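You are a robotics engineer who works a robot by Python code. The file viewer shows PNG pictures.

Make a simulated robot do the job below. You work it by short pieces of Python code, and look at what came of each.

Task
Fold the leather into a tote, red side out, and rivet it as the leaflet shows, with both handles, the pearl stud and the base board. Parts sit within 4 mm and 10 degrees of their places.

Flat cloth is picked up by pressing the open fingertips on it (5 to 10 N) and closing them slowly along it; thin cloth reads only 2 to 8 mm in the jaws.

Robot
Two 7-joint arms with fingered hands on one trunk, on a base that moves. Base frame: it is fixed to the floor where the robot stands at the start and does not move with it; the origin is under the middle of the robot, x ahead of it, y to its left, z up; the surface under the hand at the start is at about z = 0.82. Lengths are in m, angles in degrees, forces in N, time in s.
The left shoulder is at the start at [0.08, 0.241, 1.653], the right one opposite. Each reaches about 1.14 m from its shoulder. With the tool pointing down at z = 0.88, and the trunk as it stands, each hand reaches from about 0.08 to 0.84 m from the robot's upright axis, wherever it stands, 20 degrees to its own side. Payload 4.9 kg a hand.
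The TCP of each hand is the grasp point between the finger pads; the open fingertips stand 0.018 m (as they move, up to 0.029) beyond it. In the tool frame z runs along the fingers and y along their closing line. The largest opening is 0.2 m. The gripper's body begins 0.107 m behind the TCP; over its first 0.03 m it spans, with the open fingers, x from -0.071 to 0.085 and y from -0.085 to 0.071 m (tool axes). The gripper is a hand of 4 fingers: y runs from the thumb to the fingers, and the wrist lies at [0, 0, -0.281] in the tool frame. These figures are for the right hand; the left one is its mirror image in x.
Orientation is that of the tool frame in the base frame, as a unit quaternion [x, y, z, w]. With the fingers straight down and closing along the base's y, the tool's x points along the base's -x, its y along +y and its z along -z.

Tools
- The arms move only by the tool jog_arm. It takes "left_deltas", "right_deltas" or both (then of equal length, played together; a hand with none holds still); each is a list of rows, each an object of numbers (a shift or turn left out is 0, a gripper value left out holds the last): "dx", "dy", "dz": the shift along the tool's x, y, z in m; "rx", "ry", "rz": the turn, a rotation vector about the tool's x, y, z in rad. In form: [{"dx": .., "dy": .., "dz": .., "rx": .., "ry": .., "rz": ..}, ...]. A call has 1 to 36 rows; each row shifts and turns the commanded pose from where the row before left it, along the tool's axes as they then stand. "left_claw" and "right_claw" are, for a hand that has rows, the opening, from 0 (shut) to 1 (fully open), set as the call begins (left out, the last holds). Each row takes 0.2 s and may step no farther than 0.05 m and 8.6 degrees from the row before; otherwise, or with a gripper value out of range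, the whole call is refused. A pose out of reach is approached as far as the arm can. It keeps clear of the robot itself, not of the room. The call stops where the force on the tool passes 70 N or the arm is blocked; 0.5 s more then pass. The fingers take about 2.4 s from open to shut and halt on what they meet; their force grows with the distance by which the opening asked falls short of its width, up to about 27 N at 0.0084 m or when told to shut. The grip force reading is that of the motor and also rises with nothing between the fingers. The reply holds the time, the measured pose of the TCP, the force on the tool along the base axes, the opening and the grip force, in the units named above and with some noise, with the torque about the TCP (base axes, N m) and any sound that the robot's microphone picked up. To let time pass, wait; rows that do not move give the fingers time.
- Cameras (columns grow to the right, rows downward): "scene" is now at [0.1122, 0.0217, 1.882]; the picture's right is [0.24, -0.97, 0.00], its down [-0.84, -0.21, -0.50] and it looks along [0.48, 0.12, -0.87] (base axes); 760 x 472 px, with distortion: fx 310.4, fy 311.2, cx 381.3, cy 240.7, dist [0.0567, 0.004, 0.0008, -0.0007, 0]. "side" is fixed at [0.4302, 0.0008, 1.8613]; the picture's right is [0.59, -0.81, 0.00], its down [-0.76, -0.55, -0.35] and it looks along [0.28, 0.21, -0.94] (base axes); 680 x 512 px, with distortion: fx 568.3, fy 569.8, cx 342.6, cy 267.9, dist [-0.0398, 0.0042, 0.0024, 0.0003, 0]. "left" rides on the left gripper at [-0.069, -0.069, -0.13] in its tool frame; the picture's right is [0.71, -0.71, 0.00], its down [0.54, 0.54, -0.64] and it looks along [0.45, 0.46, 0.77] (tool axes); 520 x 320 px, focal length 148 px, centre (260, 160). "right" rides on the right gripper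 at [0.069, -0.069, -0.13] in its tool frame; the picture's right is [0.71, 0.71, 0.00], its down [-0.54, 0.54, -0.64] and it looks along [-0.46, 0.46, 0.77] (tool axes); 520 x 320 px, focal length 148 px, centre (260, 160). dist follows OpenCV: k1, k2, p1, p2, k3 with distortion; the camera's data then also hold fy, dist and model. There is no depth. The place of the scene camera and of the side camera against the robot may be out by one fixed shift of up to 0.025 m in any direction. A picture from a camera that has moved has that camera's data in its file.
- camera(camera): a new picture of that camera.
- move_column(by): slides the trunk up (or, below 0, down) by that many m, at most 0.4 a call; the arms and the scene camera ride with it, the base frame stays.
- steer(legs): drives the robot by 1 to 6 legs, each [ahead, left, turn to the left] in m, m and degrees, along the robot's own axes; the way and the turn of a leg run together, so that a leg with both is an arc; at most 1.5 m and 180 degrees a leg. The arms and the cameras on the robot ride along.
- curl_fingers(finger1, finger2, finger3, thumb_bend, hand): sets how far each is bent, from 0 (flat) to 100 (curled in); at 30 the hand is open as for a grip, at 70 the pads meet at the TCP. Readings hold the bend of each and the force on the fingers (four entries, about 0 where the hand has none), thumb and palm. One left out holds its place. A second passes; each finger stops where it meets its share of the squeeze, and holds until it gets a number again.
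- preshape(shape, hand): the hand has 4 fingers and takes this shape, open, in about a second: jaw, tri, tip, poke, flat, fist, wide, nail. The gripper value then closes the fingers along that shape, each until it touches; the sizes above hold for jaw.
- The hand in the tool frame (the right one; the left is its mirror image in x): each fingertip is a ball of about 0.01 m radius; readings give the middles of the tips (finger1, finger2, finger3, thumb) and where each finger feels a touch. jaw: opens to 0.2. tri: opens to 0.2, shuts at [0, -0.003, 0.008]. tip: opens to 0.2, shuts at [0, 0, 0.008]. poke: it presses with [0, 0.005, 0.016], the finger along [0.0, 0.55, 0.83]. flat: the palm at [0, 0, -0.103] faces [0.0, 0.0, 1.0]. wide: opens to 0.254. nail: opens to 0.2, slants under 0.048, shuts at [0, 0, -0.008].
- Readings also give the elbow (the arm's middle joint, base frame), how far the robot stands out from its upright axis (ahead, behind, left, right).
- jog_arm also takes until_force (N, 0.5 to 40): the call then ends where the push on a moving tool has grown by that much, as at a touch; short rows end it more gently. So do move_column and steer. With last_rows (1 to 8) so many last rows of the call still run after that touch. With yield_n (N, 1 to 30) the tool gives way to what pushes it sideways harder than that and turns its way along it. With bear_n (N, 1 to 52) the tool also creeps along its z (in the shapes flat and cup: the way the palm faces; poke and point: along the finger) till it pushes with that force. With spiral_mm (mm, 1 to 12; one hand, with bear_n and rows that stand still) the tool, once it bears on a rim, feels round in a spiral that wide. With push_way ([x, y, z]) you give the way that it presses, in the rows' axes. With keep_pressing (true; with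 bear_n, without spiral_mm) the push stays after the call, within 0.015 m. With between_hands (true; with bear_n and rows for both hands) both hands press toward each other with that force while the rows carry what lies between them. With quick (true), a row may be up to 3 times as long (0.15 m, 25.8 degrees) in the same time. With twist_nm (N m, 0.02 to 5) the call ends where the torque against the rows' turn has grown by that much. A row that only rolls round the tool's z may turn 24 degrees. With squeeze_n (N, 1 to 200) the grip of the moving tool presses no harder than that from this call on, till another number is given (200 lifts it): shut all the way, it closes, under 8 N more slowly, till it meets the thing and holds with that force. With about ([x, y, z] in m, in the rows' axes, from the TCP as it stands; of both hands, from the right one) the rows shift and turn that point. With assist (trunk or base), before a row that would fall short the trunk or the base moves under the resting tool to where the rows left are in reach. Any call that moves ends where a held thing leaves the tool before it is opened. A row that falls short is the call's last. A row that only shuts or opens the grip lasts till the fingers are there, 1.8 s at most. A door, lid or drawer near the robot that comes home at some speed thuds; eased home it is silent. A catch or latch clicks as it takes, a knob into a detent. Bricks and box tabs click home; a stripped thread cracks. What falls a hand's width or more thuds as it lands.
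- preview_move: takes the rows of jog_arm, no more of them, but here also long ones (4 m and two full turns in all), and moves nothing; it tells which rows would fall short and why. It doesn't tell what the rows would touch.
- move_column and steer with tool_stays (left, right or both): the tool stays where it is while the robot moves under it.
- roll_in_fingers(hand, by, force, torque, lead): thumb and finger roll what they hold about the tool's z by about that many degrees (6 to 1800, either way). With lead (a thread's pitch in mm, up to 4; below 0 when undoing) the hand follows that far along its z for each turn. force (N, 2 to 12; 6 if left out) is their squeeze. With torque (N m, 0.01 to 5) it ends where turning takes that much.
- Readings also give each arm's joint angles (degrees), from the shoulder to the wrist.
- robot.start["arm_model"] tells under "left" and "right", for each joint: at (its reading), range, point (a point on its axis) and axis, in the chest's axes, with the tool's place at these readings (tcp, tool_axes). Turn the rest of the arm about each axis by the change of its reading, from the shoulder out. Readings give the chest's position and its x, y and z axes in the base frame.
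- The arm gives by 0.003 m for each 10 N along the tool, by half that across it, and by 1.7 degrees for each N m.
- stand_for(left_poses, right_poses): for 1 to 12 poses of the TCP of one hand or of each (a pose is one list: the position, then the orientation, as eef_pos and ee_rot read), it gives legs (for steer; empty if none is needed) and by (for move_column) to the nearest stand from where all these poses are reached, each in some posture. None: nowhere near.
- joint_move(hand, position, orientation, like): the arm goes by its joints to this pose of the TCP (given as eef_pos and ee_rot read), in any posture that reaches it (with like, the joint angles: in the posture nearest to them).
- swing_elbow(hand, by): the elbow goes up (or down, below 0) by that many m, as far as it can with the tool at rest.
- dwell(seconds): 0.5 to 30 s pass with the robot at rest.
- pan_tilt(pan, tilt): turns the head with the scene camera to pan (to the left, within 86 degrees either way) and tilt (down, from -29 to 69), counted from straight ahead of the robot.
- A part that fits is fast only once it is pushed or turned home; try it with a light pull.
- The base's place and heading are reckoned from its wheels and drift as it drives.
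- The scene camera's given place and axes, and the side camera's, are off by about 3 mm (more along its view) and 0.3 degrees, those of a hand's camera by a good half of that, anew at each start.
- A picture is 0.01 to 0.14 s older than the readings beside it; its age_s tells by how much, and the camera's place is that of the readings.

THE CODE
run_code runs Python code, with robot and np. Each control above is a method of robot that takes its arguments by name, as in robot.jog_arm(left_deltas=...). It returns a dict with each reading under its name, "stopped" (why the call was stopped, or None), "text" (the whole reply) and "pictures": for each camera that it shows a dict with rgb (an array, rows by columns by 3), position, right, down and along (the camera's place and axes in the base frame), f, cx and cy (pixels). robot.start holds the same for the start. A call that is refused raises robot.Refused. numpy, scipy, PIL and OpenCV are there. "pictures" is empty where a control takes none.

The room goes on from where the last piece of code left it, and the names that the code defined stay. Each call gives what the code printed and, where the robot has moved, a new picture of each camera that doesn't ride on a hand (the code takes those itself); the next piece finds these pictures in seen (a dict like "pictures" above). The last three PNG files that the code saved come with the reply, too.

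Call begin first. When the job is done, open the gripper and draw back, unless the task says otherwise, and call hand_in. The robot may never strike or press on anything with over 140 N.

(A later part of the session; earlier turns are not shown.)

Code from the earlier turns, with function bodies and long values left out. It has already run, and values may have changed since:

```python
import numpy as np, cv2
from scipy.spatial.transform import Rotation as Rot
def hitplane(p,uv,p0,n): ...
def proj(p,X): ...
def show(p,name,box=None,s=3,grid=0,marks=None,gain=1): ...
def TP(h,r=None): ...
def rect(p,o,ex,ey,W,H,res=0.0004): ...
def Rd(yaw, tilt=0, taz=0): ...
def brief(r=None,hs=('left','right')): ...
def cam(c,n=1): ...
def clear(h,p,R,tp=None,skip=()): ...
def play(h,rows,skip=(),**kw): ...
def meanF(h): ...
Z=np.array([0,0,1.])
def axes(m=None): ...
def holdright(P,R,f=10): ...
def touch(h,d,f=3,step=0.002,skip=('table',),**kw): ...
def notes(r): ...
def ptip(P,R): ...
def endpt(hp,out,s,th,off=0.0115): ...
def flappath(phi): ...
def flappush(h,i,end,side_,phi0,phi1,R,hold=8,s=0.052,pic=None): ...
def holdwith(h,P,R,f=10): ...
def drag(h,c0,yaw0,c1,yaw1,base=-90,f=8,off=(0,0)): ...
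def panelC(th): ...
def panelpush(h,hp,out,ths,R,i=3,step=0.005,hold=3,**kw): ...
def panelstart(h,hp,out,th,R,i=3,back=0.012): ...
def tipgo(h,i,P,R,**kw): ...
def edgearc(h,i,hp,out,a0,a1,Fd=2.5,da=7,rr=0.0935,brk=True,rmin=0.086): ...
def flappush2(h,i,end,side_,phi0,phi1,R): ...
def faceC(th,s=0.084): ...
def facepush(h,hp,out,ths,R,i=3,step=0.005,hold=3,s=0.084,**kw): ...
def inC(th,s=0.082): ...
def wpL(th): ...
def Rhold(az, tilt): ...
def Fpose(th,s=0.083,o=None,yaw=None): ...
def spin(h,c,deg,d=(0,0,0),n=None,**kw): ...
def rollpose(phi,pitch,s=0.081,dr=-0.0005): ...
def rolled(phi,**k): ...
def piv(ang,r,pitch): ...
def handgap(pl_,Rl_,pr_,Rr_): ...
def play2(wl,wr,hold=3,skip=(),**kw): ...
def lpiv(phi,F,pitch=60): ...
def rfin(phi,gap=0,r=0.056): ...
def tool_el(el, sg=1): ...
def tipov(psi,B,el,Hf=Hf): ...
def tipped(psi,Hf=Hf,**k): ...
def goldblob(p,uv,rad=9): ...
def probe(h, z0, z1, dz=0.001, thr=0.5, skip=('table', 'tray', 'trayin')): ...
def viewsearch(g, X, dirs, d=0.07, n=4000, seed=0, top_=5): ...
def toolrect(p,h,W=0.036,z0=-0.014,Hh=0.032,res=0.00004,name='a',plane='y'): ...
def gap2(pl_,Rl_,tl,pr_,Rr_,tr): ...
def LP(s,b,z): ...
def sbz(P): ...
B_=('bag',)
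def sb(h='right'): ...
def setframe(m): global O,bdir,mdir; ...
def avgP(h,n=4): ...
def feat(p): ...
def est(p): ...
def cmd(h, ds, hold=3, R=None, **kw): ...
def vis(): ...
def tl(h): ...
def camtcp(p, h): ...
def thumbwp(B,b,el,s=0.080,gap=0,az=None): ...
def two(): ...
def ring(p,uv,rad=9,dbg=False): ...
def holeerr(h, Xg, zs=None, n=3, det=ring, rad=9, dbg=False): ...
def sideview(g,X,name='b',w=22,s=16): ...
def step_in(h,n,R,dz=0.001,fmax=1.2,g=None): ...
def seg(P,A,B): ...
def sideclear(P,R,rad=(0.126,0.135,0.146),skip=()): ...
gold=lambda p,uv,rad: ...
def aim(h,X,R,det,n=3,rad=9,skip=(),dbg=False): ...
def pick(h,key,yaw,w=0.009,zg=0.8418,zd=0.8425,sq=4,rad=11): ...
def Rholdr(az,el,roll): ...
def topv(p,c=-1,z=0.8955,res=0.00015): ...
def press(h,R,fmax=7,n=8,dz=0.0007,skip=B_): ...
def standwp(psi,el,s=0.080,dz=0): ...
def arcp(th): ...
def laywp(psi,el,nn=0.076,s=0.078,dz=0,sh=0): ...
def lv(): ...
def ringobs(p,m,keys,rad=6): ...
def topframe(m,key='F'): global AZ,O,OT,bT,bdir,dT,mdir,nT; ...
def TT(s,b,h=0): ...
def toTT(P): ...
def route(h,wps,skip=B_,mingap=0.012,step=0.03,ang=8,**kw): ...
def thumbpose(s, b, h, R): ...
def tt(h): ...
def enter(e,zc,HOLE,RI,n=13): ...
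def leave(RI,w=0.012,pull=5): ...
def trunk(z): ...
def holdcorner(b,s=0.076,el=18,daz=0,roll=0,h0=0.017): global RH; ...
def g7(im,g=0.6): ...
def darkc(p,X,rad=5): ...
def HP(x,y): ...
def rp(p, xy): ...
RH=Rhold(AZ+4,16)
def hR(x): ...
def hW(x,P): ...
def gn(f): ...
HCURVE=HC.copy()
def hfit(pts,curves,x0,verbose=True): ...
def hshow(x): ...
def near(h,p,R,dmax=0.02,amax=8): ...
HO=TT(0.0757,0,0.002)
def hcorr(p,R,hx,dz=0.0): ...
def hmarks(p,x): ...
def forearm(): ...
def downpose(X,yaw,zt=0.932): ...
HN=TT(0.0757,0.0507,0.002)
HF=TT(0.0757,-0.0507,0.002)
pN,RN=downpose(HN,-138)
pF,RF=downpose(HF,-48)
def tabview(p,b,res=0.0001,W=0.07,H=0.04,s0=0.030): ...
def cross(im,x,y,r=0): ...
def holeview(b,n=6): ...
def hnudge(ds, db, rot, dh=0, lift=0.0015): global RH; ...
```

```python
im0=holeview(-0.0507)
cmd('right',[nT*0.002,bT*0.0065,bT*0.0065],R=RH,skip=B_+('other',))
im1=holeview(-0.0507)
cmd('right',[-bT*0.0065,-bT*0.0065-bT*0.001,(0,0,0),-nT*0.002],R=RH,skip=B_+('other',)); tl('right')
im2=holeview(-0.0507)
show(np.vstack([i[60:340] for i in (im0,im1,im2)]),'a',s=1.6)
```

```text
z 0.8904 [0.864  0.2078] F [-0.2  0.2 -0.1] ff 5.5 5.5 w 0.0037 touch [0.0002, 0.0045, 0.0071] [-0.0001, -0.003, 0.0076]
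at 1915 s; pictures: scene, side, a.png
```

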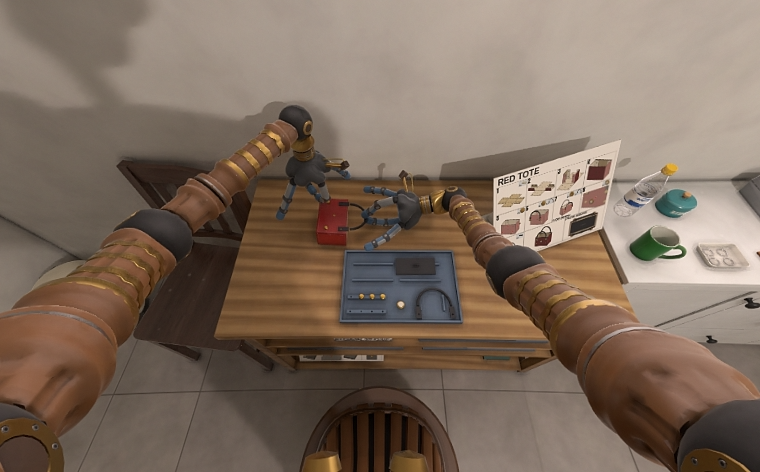

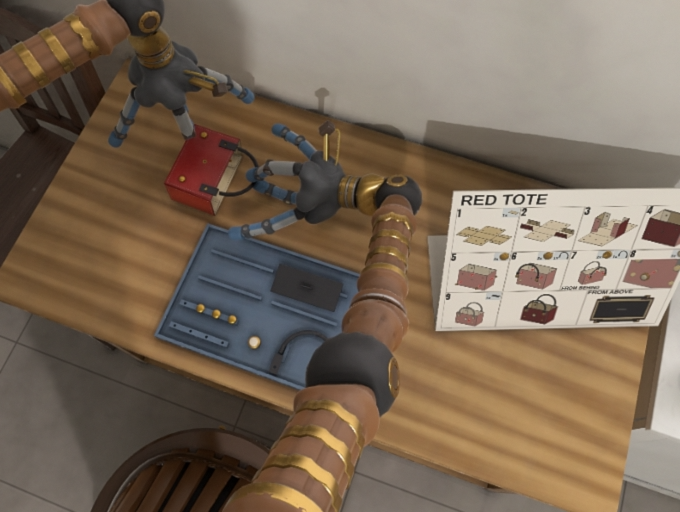

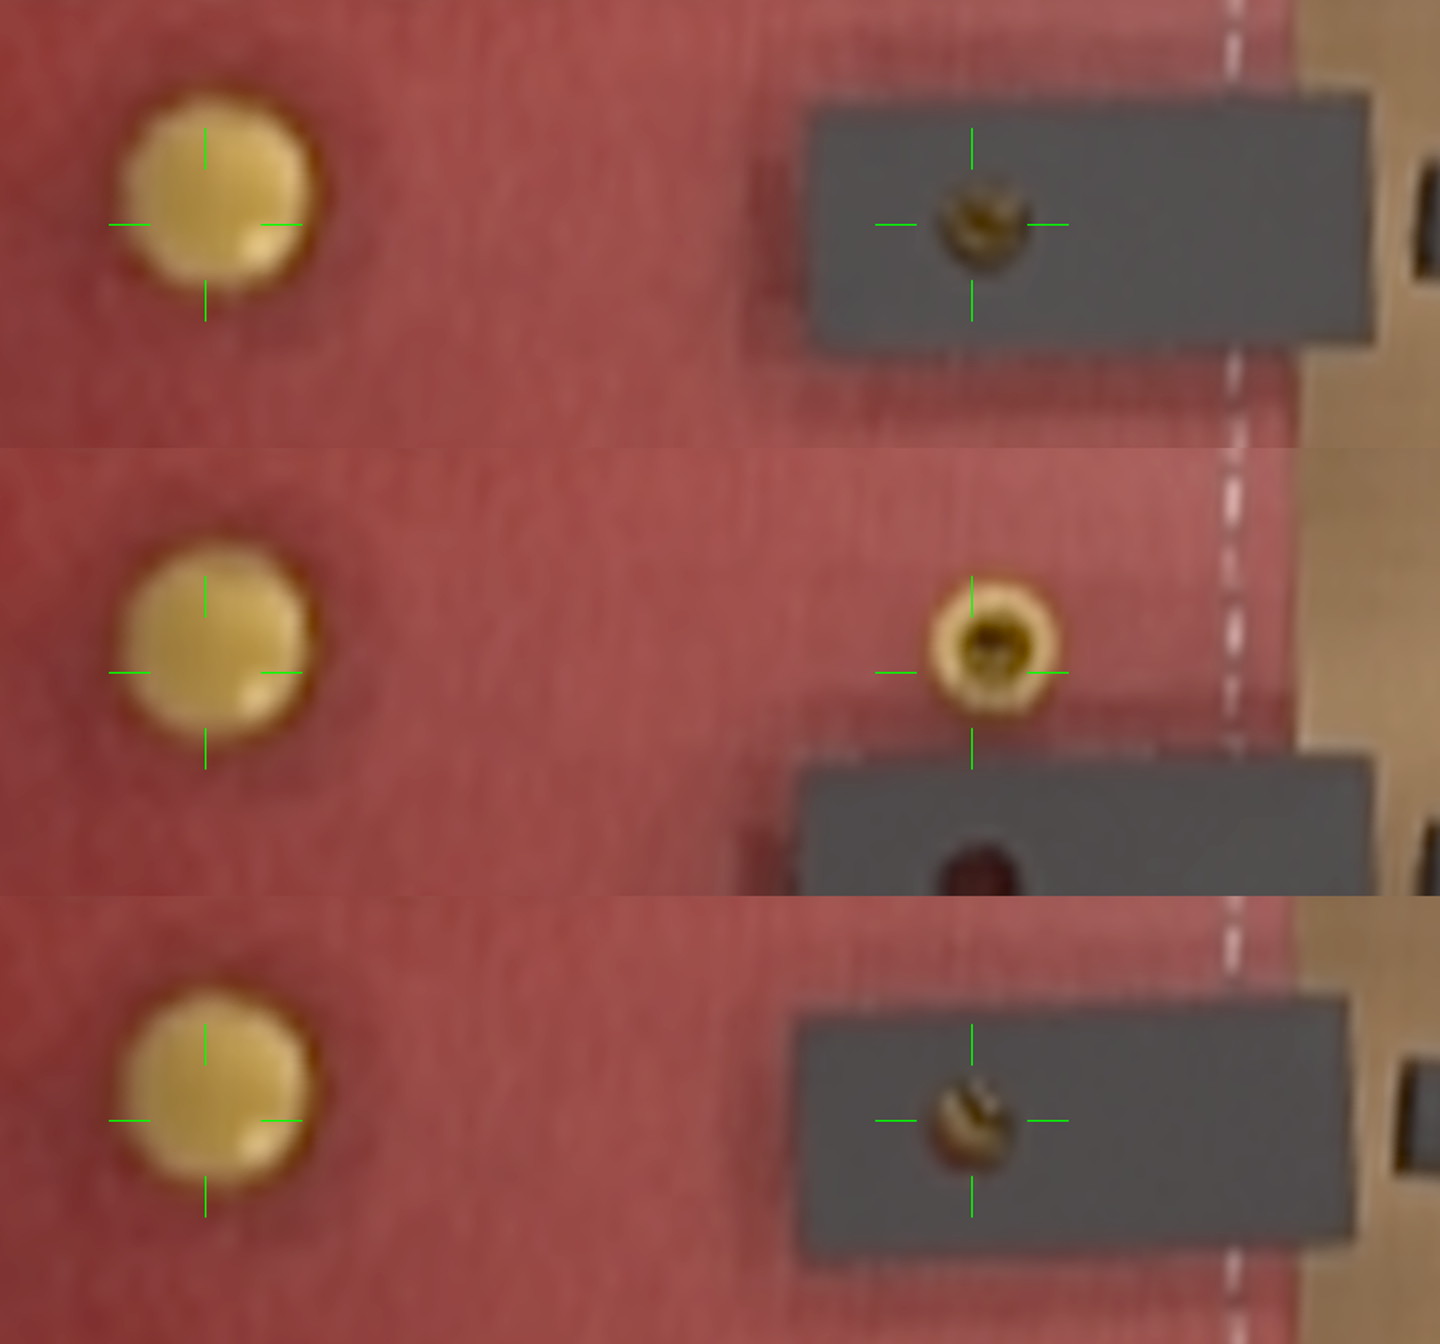

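```python
def tabmeas(b,n=4,s0=0.015,pl=None):
    pl=pl or cam('left',n); im=rect(pl,TT(s0,b-0.02,0.002),dT,bT,0.09,0.04,0.0001).astype(np.float32)
    I=cv2.GaussianBlur(im,(0,0),2); sc=(I[...,0]-I[...,2])
    t=np.median(sc[170:230,700:780]); bg=np.percentile(sc[:,480:780],80); M=(sc<(t+bg)/2).astype(np.uint8)
    n_,lab,stt,_=cv2.connectedComponentsWithStats(M); k=lab[200,740]; M=(lab==k)
    xs=np.arange(560,780,4); top=[];bot=[]
    for x_ in xs:
        ys=np.nonzero(M[:,x_])[0]; top.append(ys.min()); bot.append(ys.max())
    mid=(np.array(top)+np.array(bot))/2; a,c0=np.polyfit(xs,mid,1)
    yc=int(a*520+c0); x0=np.mean([np.nonzero(M[y_])[0].min() for y_ in range(yc-55,yc+55,3)])
    xh=x0+108; return np.array([xh,a*xh+c0]),np.degrees(np.arctan(a)),np.mean(bot)-np.mean(top),im
PH=np.array([622,184.])
for it in range(5):
    hp_,ang,wd,im=tabmeas(-0.0507); ef=(hp_-PH)*1e-4; rel_=ang+0.2
    en=ef+np.array([-np.radians(rel_)*0.1014,0]); print('far',(ef*1e3).round(1),'near',(en*1e3).round(1),'ang %.2f width %.0f'%(rel_,wd))
    assert np.abs(ef).max()<0.004 and abs(rel_)<4
    if np.linalg.norm(ef)<0.0009 and np.linalg.norm(en)<0.0009: break
    mid_=(ef+en)/2; hnudge(-mid_[0]*0.85,-mid_[1]*0.85,-rel_*0.85,lift=0.002)
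show(holeview(-0.0507),'a',s=1.6)
```

```text
far [-2.1  2.4] near [1.5 2.4] ang -2.05 width 164
z 0.8916 [0.8622 0.2078] F [ 0.  -0.1 -0. ] ff 5.5 5.5 w 0.0036 touch [0.0002, 0.0053, 0.0084] [0.0, -0.0031, 0.0073]
far [ 0.6 -0.7] near [-1.5 -0.7] ang 1.19 width 163
z 0.8900 [0.8649 0.2074] F [-0.3  0.1  0.1] ff 5.7 5.7 w 0.0044 touch [-0.0003, 0.0052, 0.0079] [-0.0001, -0.0025, 0.0082]
far [-0.4 -0.4] near [ 0.5 -0.4] ang -0.47 width 166
at 1918 s; pictures: scene, side, a.png
```

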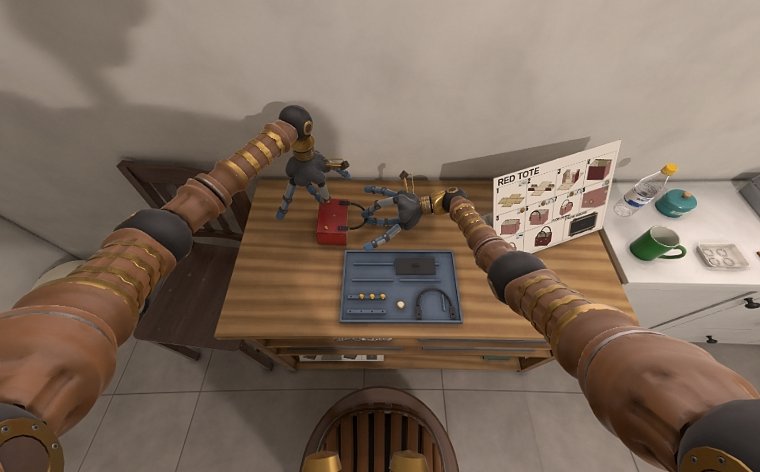

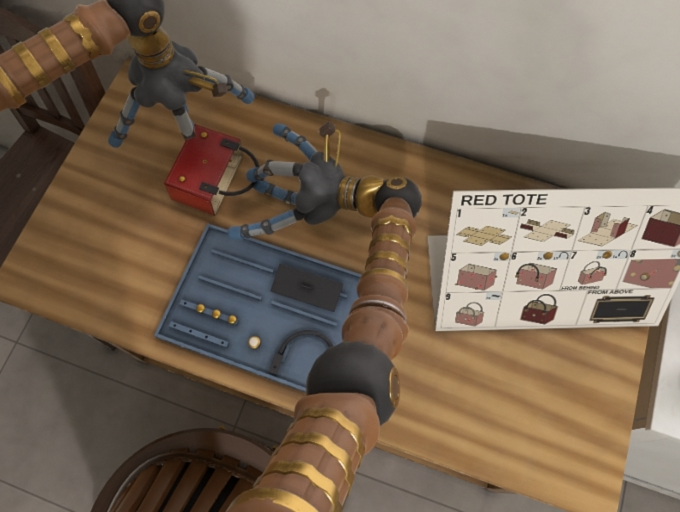

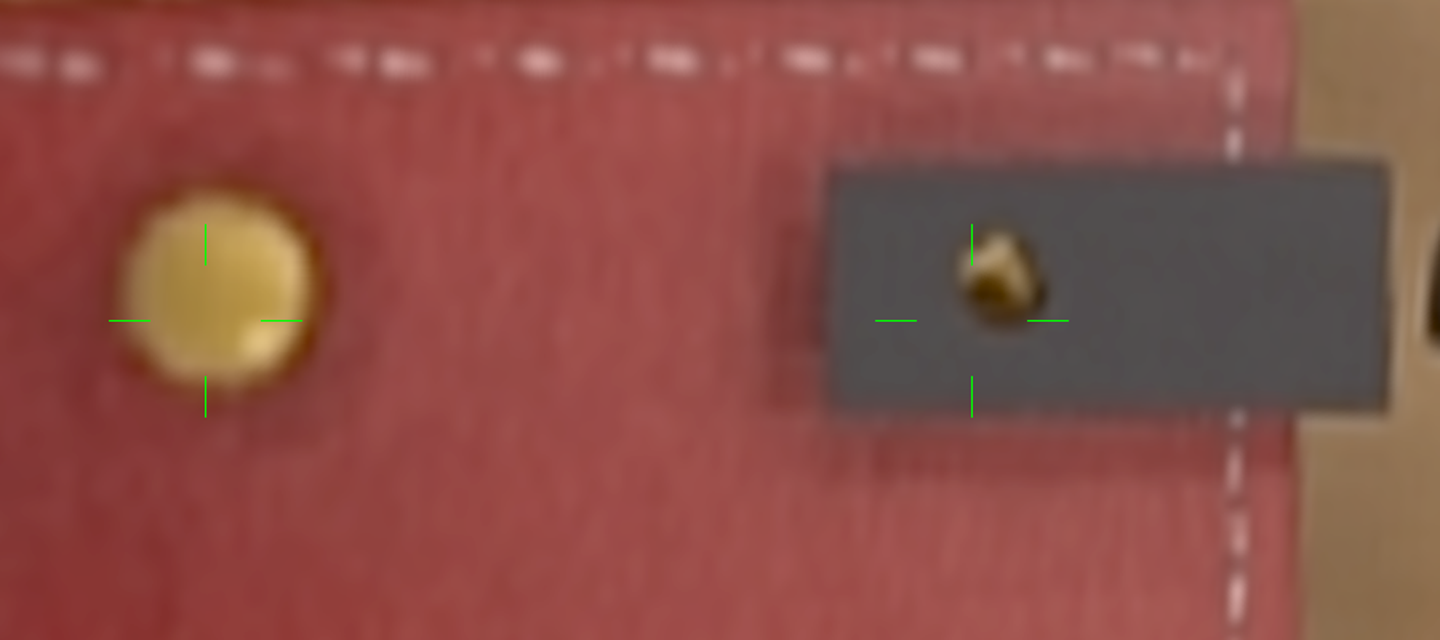

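```python
pr_,Rr_=TP('right')
for nm,X in (('near',HN),('far',HF)):
    print(nm,[(y,round(handgap(X+Z*0.004,Rd(y,4,90),pr_,Rr_),3),round(clear('left',X+Z*0.004,Rd(y,4,90),skip=B_)['wall'],3)) for y in range(-180,-70,12)])
route('left',[((0.91,0.42,0.94),Rd(-60)),((0.90,0.40,0.94),Rd(-135)),(pN,RN)],step=0.025)
show(holeview(0.0507),'a',s=1.6)
pr=cam('right',4); show(pr,'b',(200,50,340,180),7,gain=1.5,marks=hmarks(pr,np.r_[HO,0,0,0]))
```

```text
near [(-180, 0.036, 0.137), (-168, 0.024, 0.14), (-156, 0.017, 0.149), (-144, 0.017, 0.163), (-132, 0.003, 0.182), (-120, -0.014, 0.204), (-108, -0.009, 0.205), (-96, 0.006, 0.202), (-84, 0.019, 0.202), (-72, -0.003, 0.205)]
far [(-180, 0.034, 0.036), (-168, 0.047, 0.039), (-156, 0.039, 0.047), (-144, 0.025, 0.061), (-132, 0.006, 0.08), (-120, -0.009, 0.103), (-108, -0.005, 0.103), (-96, 0.016, 0.1), (-84, 0.008, 0.1), (-72, -0.008, 0.103)]
route gap 0.025
at 1923 s; pictures: scene, side, a.png, b.png
```

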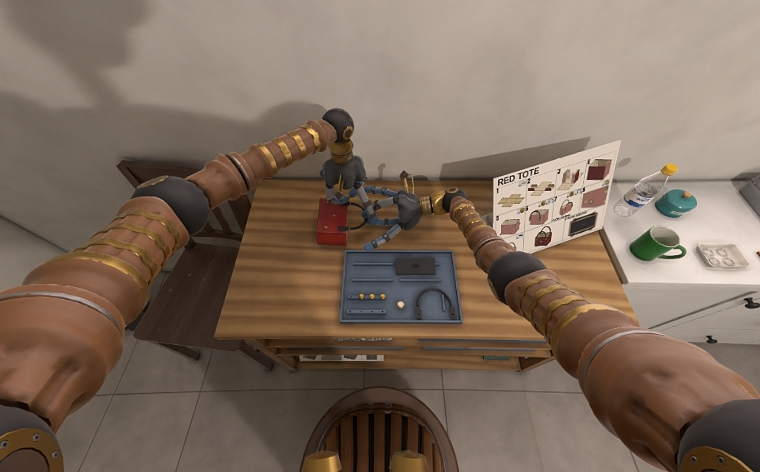

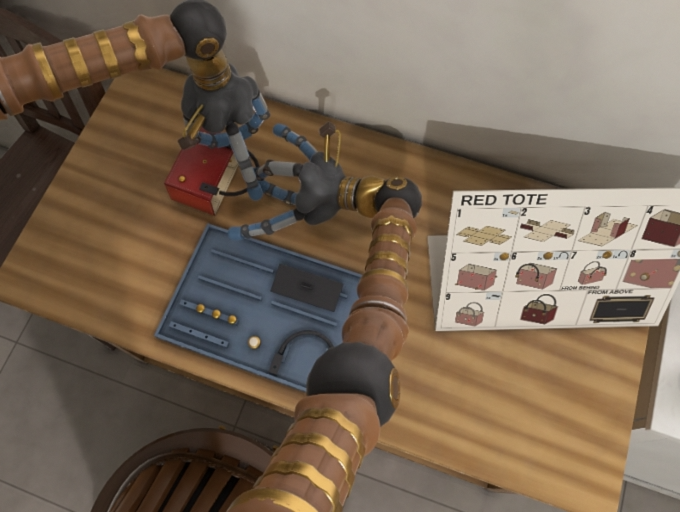

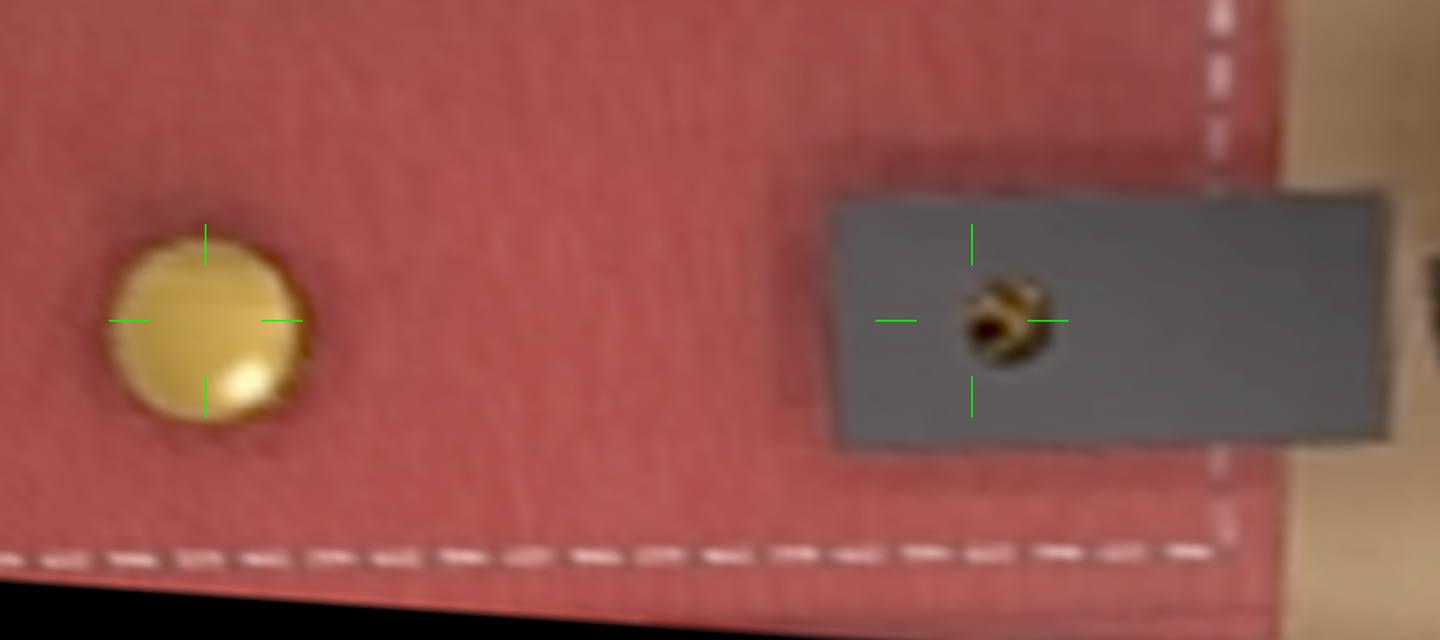

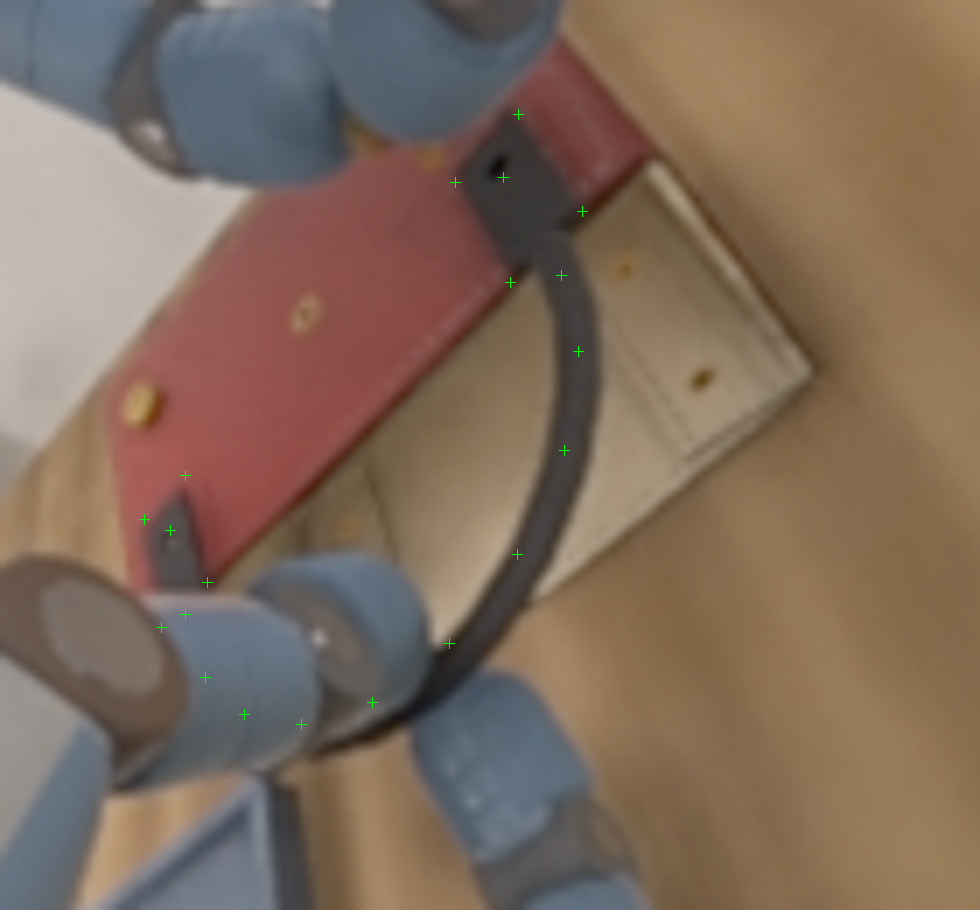

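```python
def hroll(deg):
    global RH
    ax=dT*np.sign(np.cross(dT,bT)@nT)   # + raises the +b (near) side
    rv=RH.inv().apply(ax*np.radians(deg)); play('right',[dict(rx=float(rv[0]),ry=float(rv[1]),rz=float(rv[2]))],skip=B_+('other',)); RH=Rot.from_rotvec(ax*np.radians(deg))*RH
hroll(1.0)
PHn=np.array([984,326])/1.6
hnudge(-0.0008,0.0005,0.5,lift=0.002)
for it in range(4):
    hp_,ang,wd,im=tabmeas(0.0507); en=(hp_+[6,-2]-PHn)*1e-4; rel_=ang+0.5
    ef=en+np.array([np.radians(rel_)*0.1014,0]); print('far',(ef*1e3).round(1),'near',(en*1e3).round(1),'ang %.2f width %.0f'%(rel_,wd))
    assert np.abs(en).max()<0.004 and abs(rel_)<4
    if np.linalg.norm(ef)<0.0012 and np.linalg.norm(en)<0.0008: break
    mid_=(ef+en)/2; hnudge(-mid_[0]*0.7,-mid_[1]*0.7,-rel_*0.6,lift=0.002)
show(holeview(0.0507),'a',s=1.6)
pr=cam('right',4); show(pr,'b',(200,50,340,180),7,gain=1.5,marks=hmarks(pr,np.r_[HO,0,0,0]))
```

```text
z 0.8910 [0.8635 0.2079] F [ 0.5 -0.1 -0.2] ff 5.5 5.4 w 0.0045 touch [-0.0009, 0.0044, 0.0086] [0.0002, -0.0028, 0.0085]
far [ 1.1 -2.4] near [-1.2 -2.4] ang 1.30 width 166
z 0.8910 [0.8637 0.208 ] F [-0.1  0.2 -0.1] ff 5.5 5.5 w 0.0045 touch [0.0, 0.0052, 0.0077] [0.0004, -0.0033, 0.0077]
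far [-0.4 -1.4] near [-0.6 -1.4] ang 0.11 width 166
z 0.8915 [0.8633 0.207 ] F [-0.4 -0.2 -0.1] ff 5.5 5.5 w 0.0045 touch [-0.0004, 0.0049, 0.0085] [0.0004, -0.0031, 0.0082]
far [-0.2  0.9] near [0.2 0.9] ang -0.26 width 166
z 0.8919 [0.8638 0.2062] F [-0.4  0.2  0.1] ff 5.5 5.6 w 0.0045 touch [-0.0001, 0.0053, 0.0077] [-0.0003, -0.0027, 0.0078]
far [-0.3  0.9] near [0.6 0.9] ang -0.52 width 166
z 0.8914 [0.8639 0.2066] F [-0.1 -0.2  0.1] ff 5.5 5.4 w 0.0045 touch [-0.0001, 0.0055, 0.0083] [-0.0005, -0.0033, 0.0078]
at 1930 s; pictures: scene, side, a.png, b.png
```

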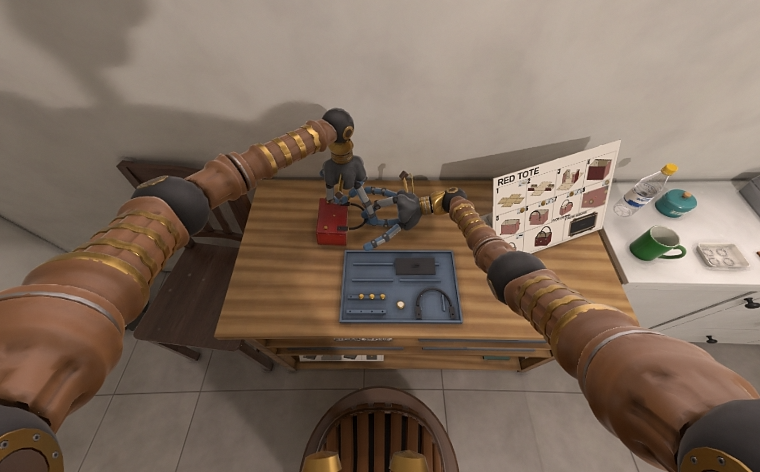

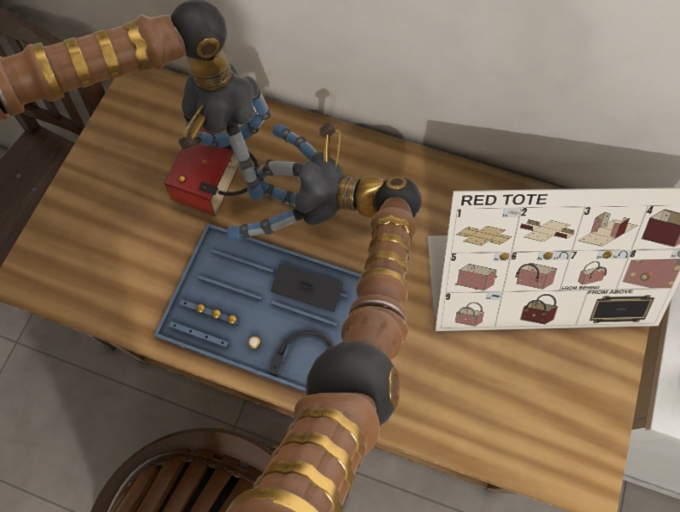

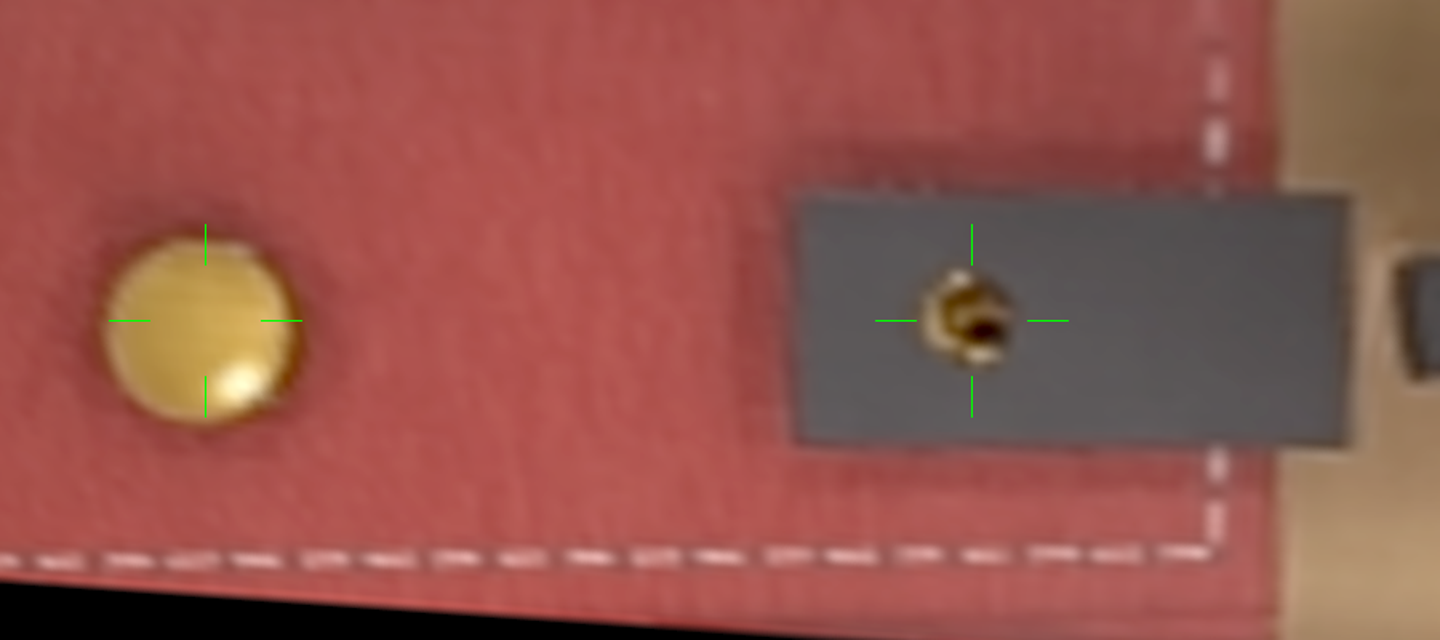

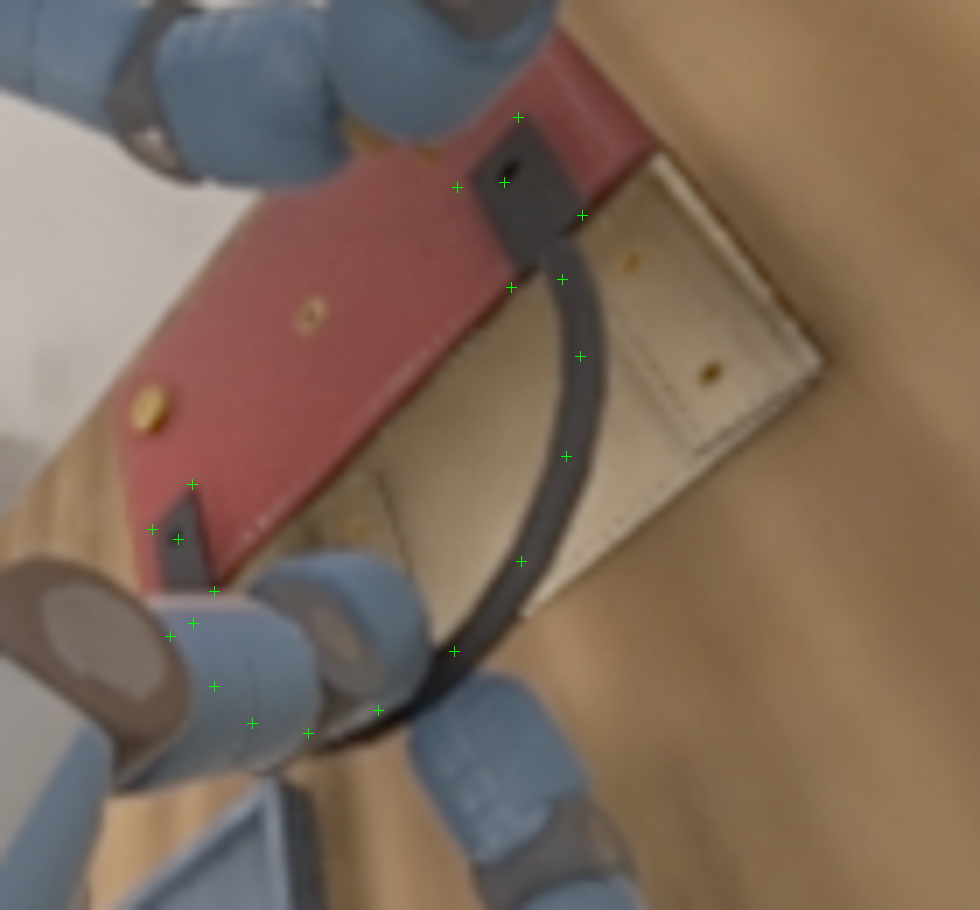

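```python
print(tt('left'))
def bagclear(p,R,handle=True,tl_=None):
    T_=tt('left') if tl_ is None else tl_; out=[]
    for i in (0,2):
        P=p+R.apply(T_[i]); q=np.array([(P-OT)@dT,(P-OT)@bT,(P-OT)@nT])
        d=np.linalg.norm(np.maximum(np.abs(q-[0.047,0,-0.037])-[0.048,0.0707,0.037],0))
        for s_,r_,h_ in ((0.0278,0.006,0.001),(0.0757,0.008,0.003)):
            for b_ in (-0.0507,0.0507): d=min(d,np.linalg.norm(q-[s_,b_,h_])-r_)
        if handle: d=min(d,np.min(np.linalg.norm(hW(np.r_[TT(0.0757,0,0.002),0,0,0],HCURVE)-P,axis=1))-0.0035)
        out.append(round(d-0.0105,3))
    return out
pr_,Rr_=TP('right')
for y in range(-136,-70,4):
    R=Rd(y,4,90); X=HN+Z*0.0035; print(y,round(handgap(X,R,pr_,Rr_),3),bagclear(X,R),end=' | ')
```

```text
[[-0.1279  0.0002  0.0015]
 [ 0.0005  0.0145 -0.0077]
 [ 0.134   0.0004 -0.0024]
 [-0.0003 -0.0145 -0.0079]]
-136 0.007 [np.float64(0.09), np.float64(0.006)] | -132 0.002 [np.float64(0.087), np.float64(0.012)] | -128 -0.005 [np.float64(0.083), np.float64(0.018)] | -124 -0.01 [np.float64(0.079), np.float64(0.023)] | -120 -0.014 [np.float64(0.076), np.float64(0.028)] | -116 -0.015 [np.float64(0.072), np.float64(0.033)] | -112 -0.008 [np.float64(0.068), np.float64(0.037)] | -108 -0.008 [np.float64(0.064), np.float64(0.04)] | -104 -0.003 [np.float64(0.06), np.float64(0.043)] | -100 0.003 [np.float64(0.056), np.float64(0.045)] | -96 0.008 [np.float64(0.052), np.float64(0.046)] | -92 0.014 [np.float64(0.048), np.float64(0.047)] | -88 0.021 [np.float64(0.043), np.float64(0.047)] | -84 0.019 [np.float64(0.039), np.float64(0.047)] | -80 0.012 [np.float64(0.035), np.float64(0.046)] | -76 0.004 [np.float64(0.031), np.float64(0.045)] | -72 -0.002 [np.float64(0.028), np.float64(0.045)] |
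at 1930 s; pictures: none, as the robot has not moved
```

```python
RI=Rd(-86,4,90); xax=RI.apply([1,0,0]); HOLE=TT(0.0762,0.051,0.0022); print(HOLE)
TS=tt('left').copy(); TS[0]=[-0.146,0,-0.013]; TS[2]=[0.146,0,-0.013]; print(gap2(HOLE+Z*0.004,RI,TS,pr_,Rr_,tt('right')))
route('left',[((0.88,0.36,0.945),Rd(-130)),((0.82,0.38,0.945),Rd(-90)),(HOLE+xax*0.03+Z*0.04,RI),(HOLE+xax*0.018+Z*0.021,RI)],step=0.015)
pl=cam('left',4); uv=proj(pl,HOLE)[0]; show(pl,'a',(uv[0]-45,uv[1]-30,uv[0]+45,uv[1]+40),10,marks=[uv],gain=1.5)
pr=cam('right',4); uv=proj(pr,TP('left')[0])[0]; show(pr,'b',(uv[0]-35,uv[1]-25,uv[0]+35,uv[1]+35),12,gain=1.5)
```

```text
[0.8129 0.2958 0.8967]
0.01731370499913937
route gap 0.023
at 1935 s; pictures: scene, side, a.png, b.png
```

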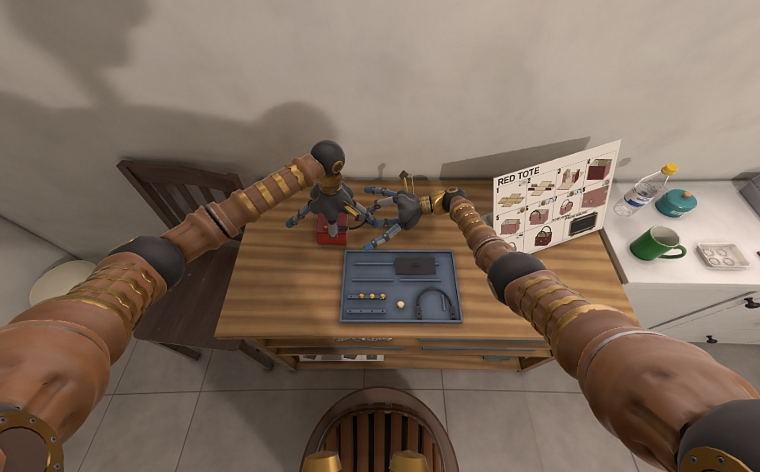

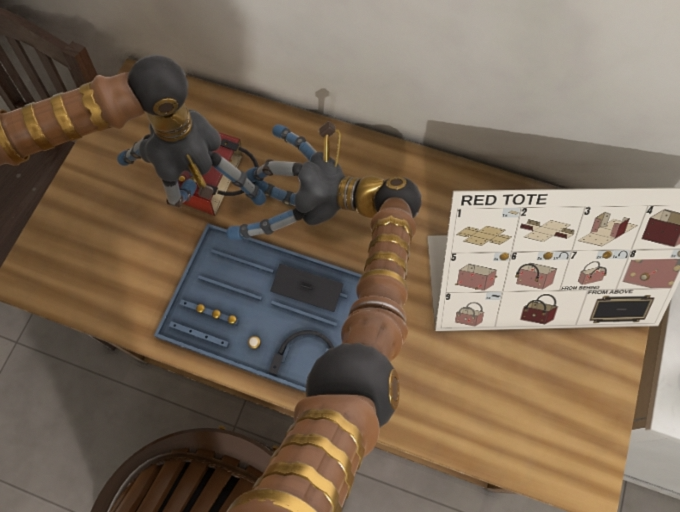

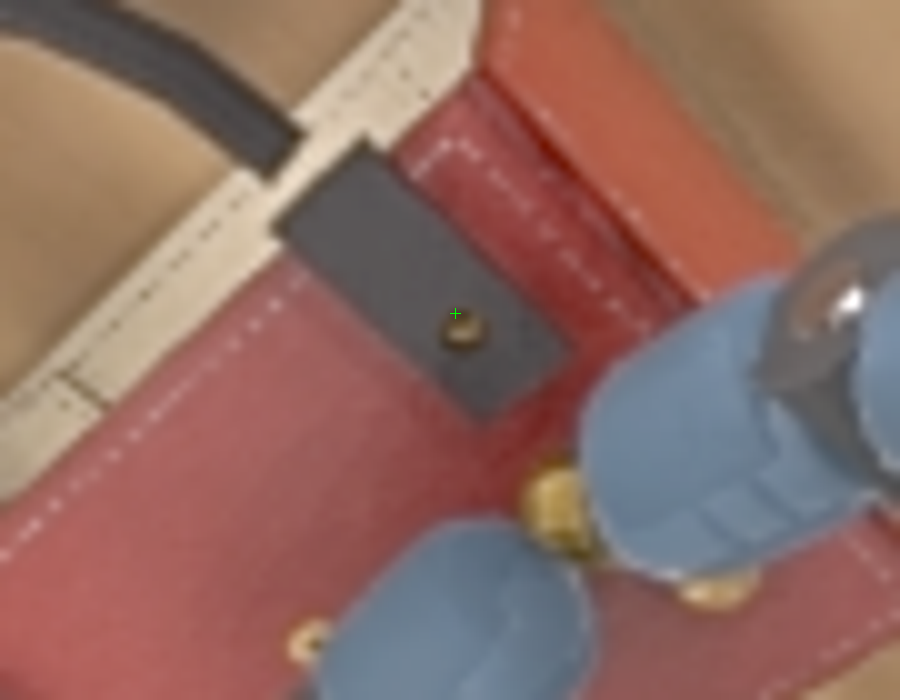

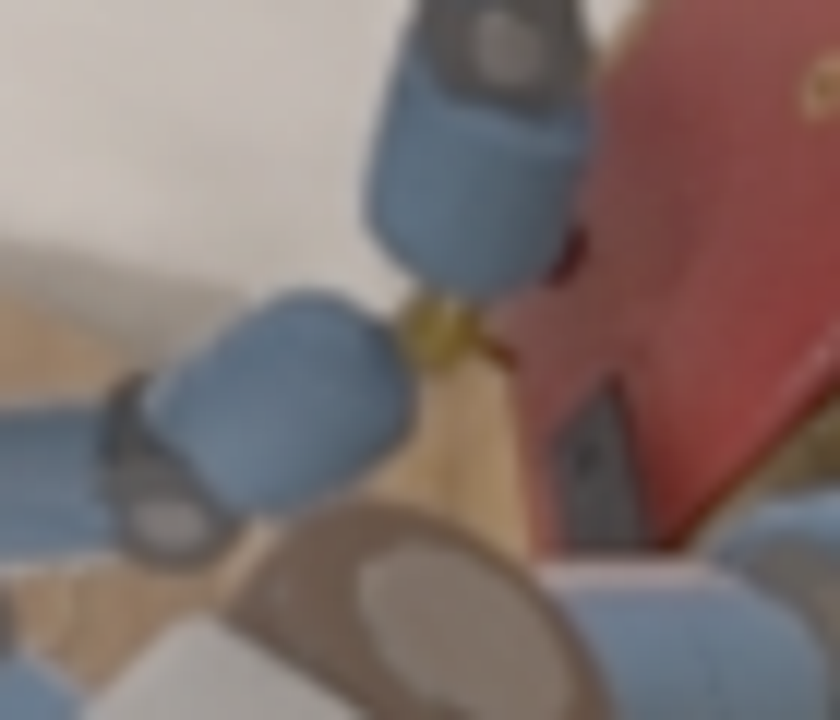

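```python
pl=cam('left',6); im=tabview(pl,0.0507,W=0.09,s0=0.015); im=cross(cross(im,(0.0757-0.015)/0.0001,200),(0.0278-0.015)/0.0001,200); show(im,'a',s=1.6)
d=pl['position']-HN; print(toTT(pl['position'])-toTT(HN))
pr=cam('right',6); toolrect(pr,'left',name='b') if False else None
p,R=TP('left'); im=rect(pr,p+R.apply([0,-0.018,-0.012]),R.apply([0,1,0]),R.apply([0,0,1]),0.036,0.036,0.00005); show(g7(im),'b',s=1)
```

```text
[0.0511 0.0685 0.1562]
at 1935 s; pictures: a.png, b.png
```

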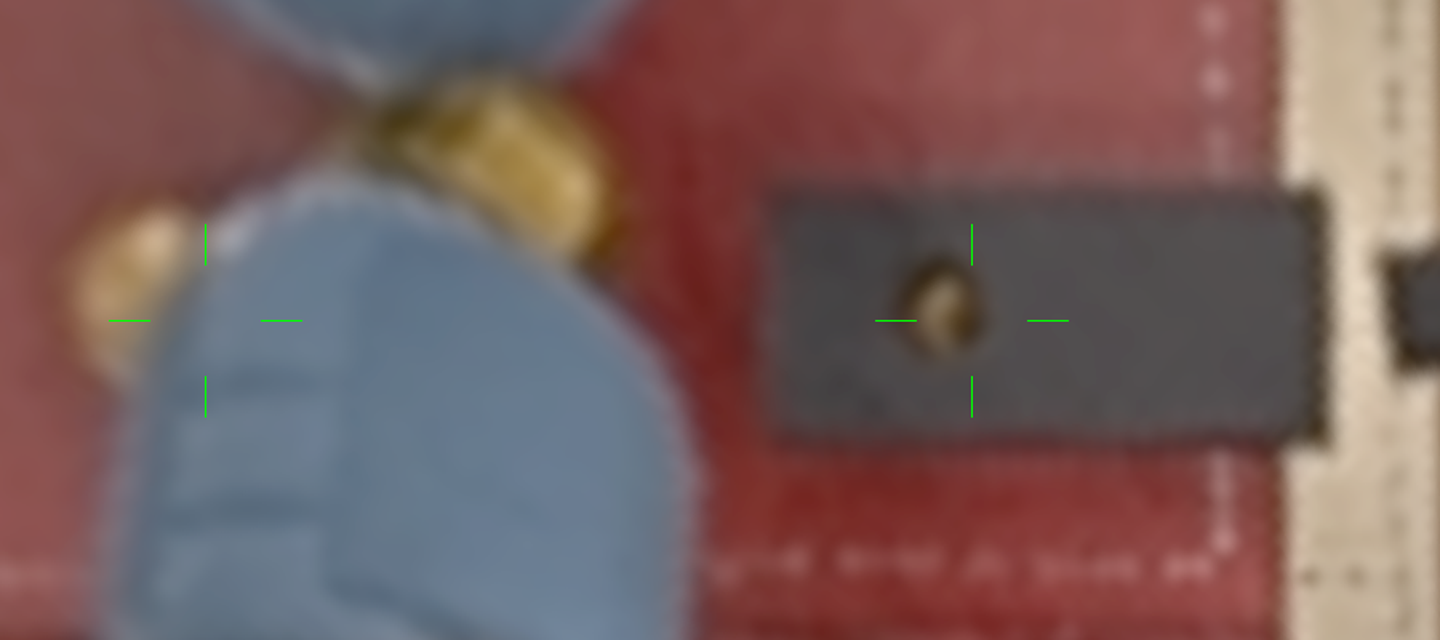

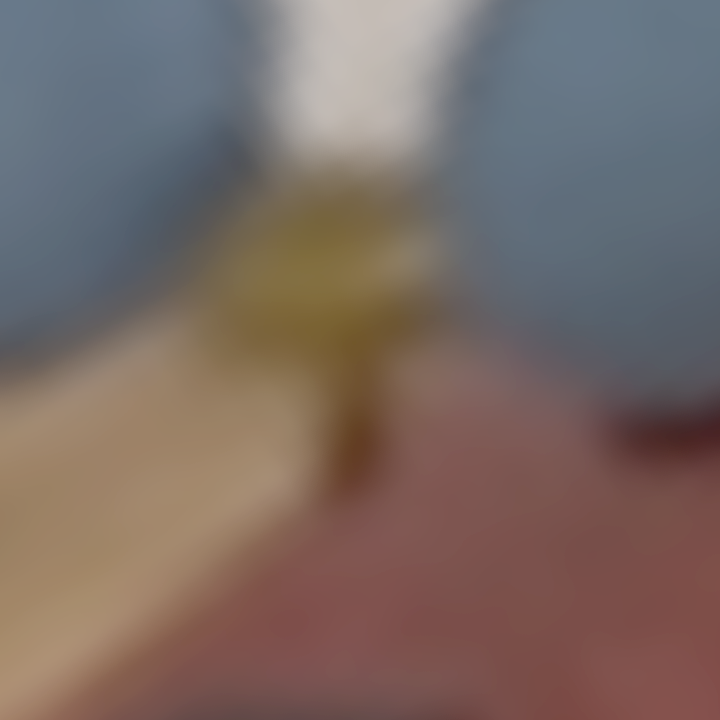

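```python
brief(); tl('right')
pr=cam('right',4); show(pr,'b',(200,50,340,180),7,gain=1.5,marks=hmarks(pr,np.r_[HO,0,0,0]))
```

```text
t=1934.7 stopped=None
 left p=[0.8106 0.3129 0.9196] z=[-0.003  0.072 -0.997] y=[0.998 0.068 0.002] F=[-0.  -0.1  0.7] w=0.0082 gf=4.1 ff=[0.0, 3.4, 0.1, 0.1, 3.3, 0.0] J=[ 36  49 -86  87  46 -94  52]
 right p=[0.8635 0.2068 0.8918] z=[-0.031  0.962 -0.271] y=[-0.012 -0.271 -0.962] F=[-0.5 -0.7  0.5] w=0.0033 gf=6.1 ff=[0.0, 5.7, 0.0, 0.0, 5.7, 0.0] J=[ 10  37 -32  33  98 -78  70]
z 0.8918 [0.8635 0.2068] F [-0.3 -0.1 -0. ] ff 5.7 5.7 w 0.0033 touch [0.0004, 0.0046, 0.0075] [0.0008, -0.0039, 0.0077]
at 1935 s; pictures: b.png
```

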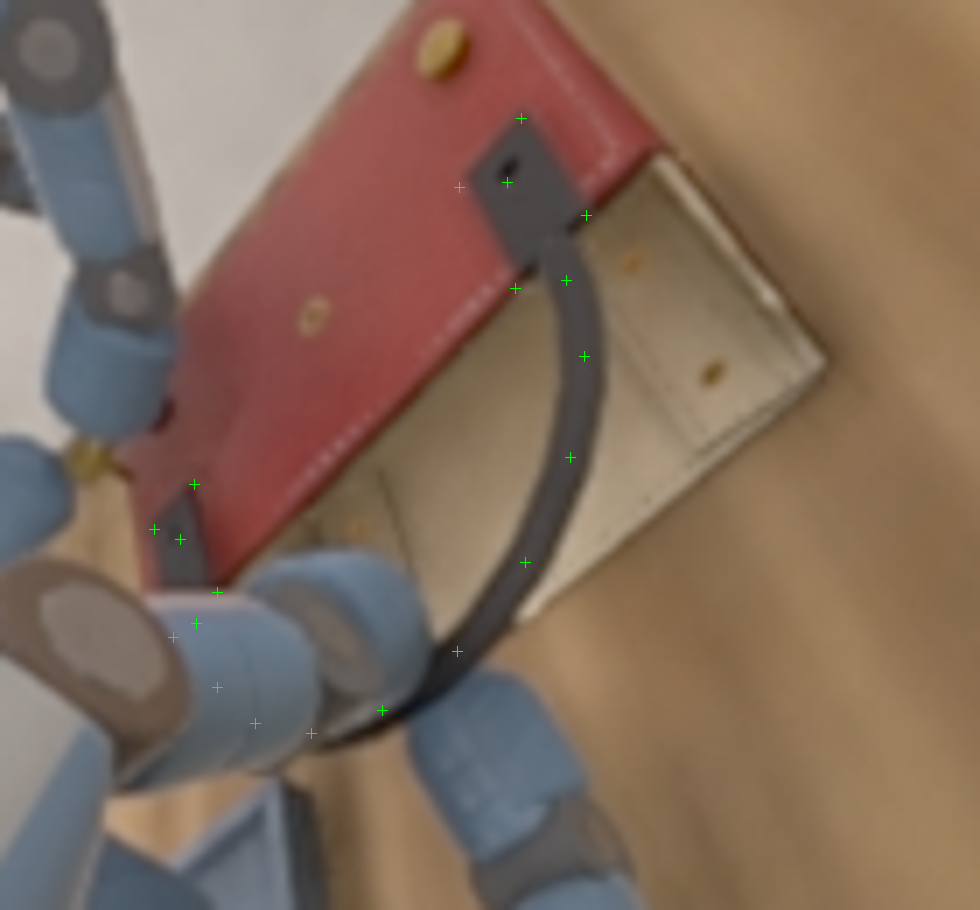

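```python
def tabhole(p,uv,rad=5):
    x0,y0=int(round(uv[0])),int(round(uv[1])); k=6; rad=5
    I=p['rgb'][y0-rad:y0+rad+1,x0-rad:x0+rad+1].astype(np.float32); I=cv2.resize(I,None,fx=k,fy=k,interpolation=cv2.INTER_CUBIC)
    ch=(I[...,0]-I[...,2])/(I.sum(2)+10); gray=ch<np.percentile(ch,35)+0.01; g=np.median(I[gray],0)
    D=np.linalg.norm(I-g,axis=2)/np.linalg.norm(g); M=(D>0.16).astype(np.uint8); M=cv2.morphologyEx(M,cv2.MORPH_CLOSE,np.ones((5,5),np.uint8))
    cs,_=cv2.findContours(M,cv2.RETR_EXTERNAL,cv2.CHAIN_APPROX_NONE); best=None
    for c in cs:
        h=cv2.convexHull(c); mo=cv2.moments(h)
        if mo['m00']<150: continue
        cen=np.array([mo['m10'],mo['m01']])/mo['m00']; d=np.linalg.norm(cen-I.shape[0]/2)
        if best is None or d<best[0]: best=(d,cen,mo['m00'])
    return np.array([x0-rad,y0-rad])+(best[1]+0.5)/k-0.5
hnudge(0.0010,0.0003,-0.8,lift=0.002)
pl=cam('left',6); im=tabview(pl,0.0507,W=0.09,s0=0.015); im=cross(cross(im,(0.0757-0.015)/0.0001,200),(0.0278-0.015)/0.0001,200); show(im,'a',s=1.6)
uv=tabhole(pl,proj(pl,HOLE)[0]); print(toTT(hitplane(pl,uv,TT(0,0,0.002),nT)[0] if np.ndim(hitplane(pl,uv,TT(0,0,0.002),nT))==2 else hitplane(pl,uv,TT(0,0,0.002),nT)))
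```

```text
z 0.8930 [0.8642 0.2059] F [ 0.4  0.2 -0. ] ff 5.6 5.7 w 0.0033 touch [0.0002, 0.0053, 0.0078] [0.0, -0.0034, 0.0084]
[0.075  0.0496 0.002 ]
at 1936 s; pictures: scene, side, a.png
```

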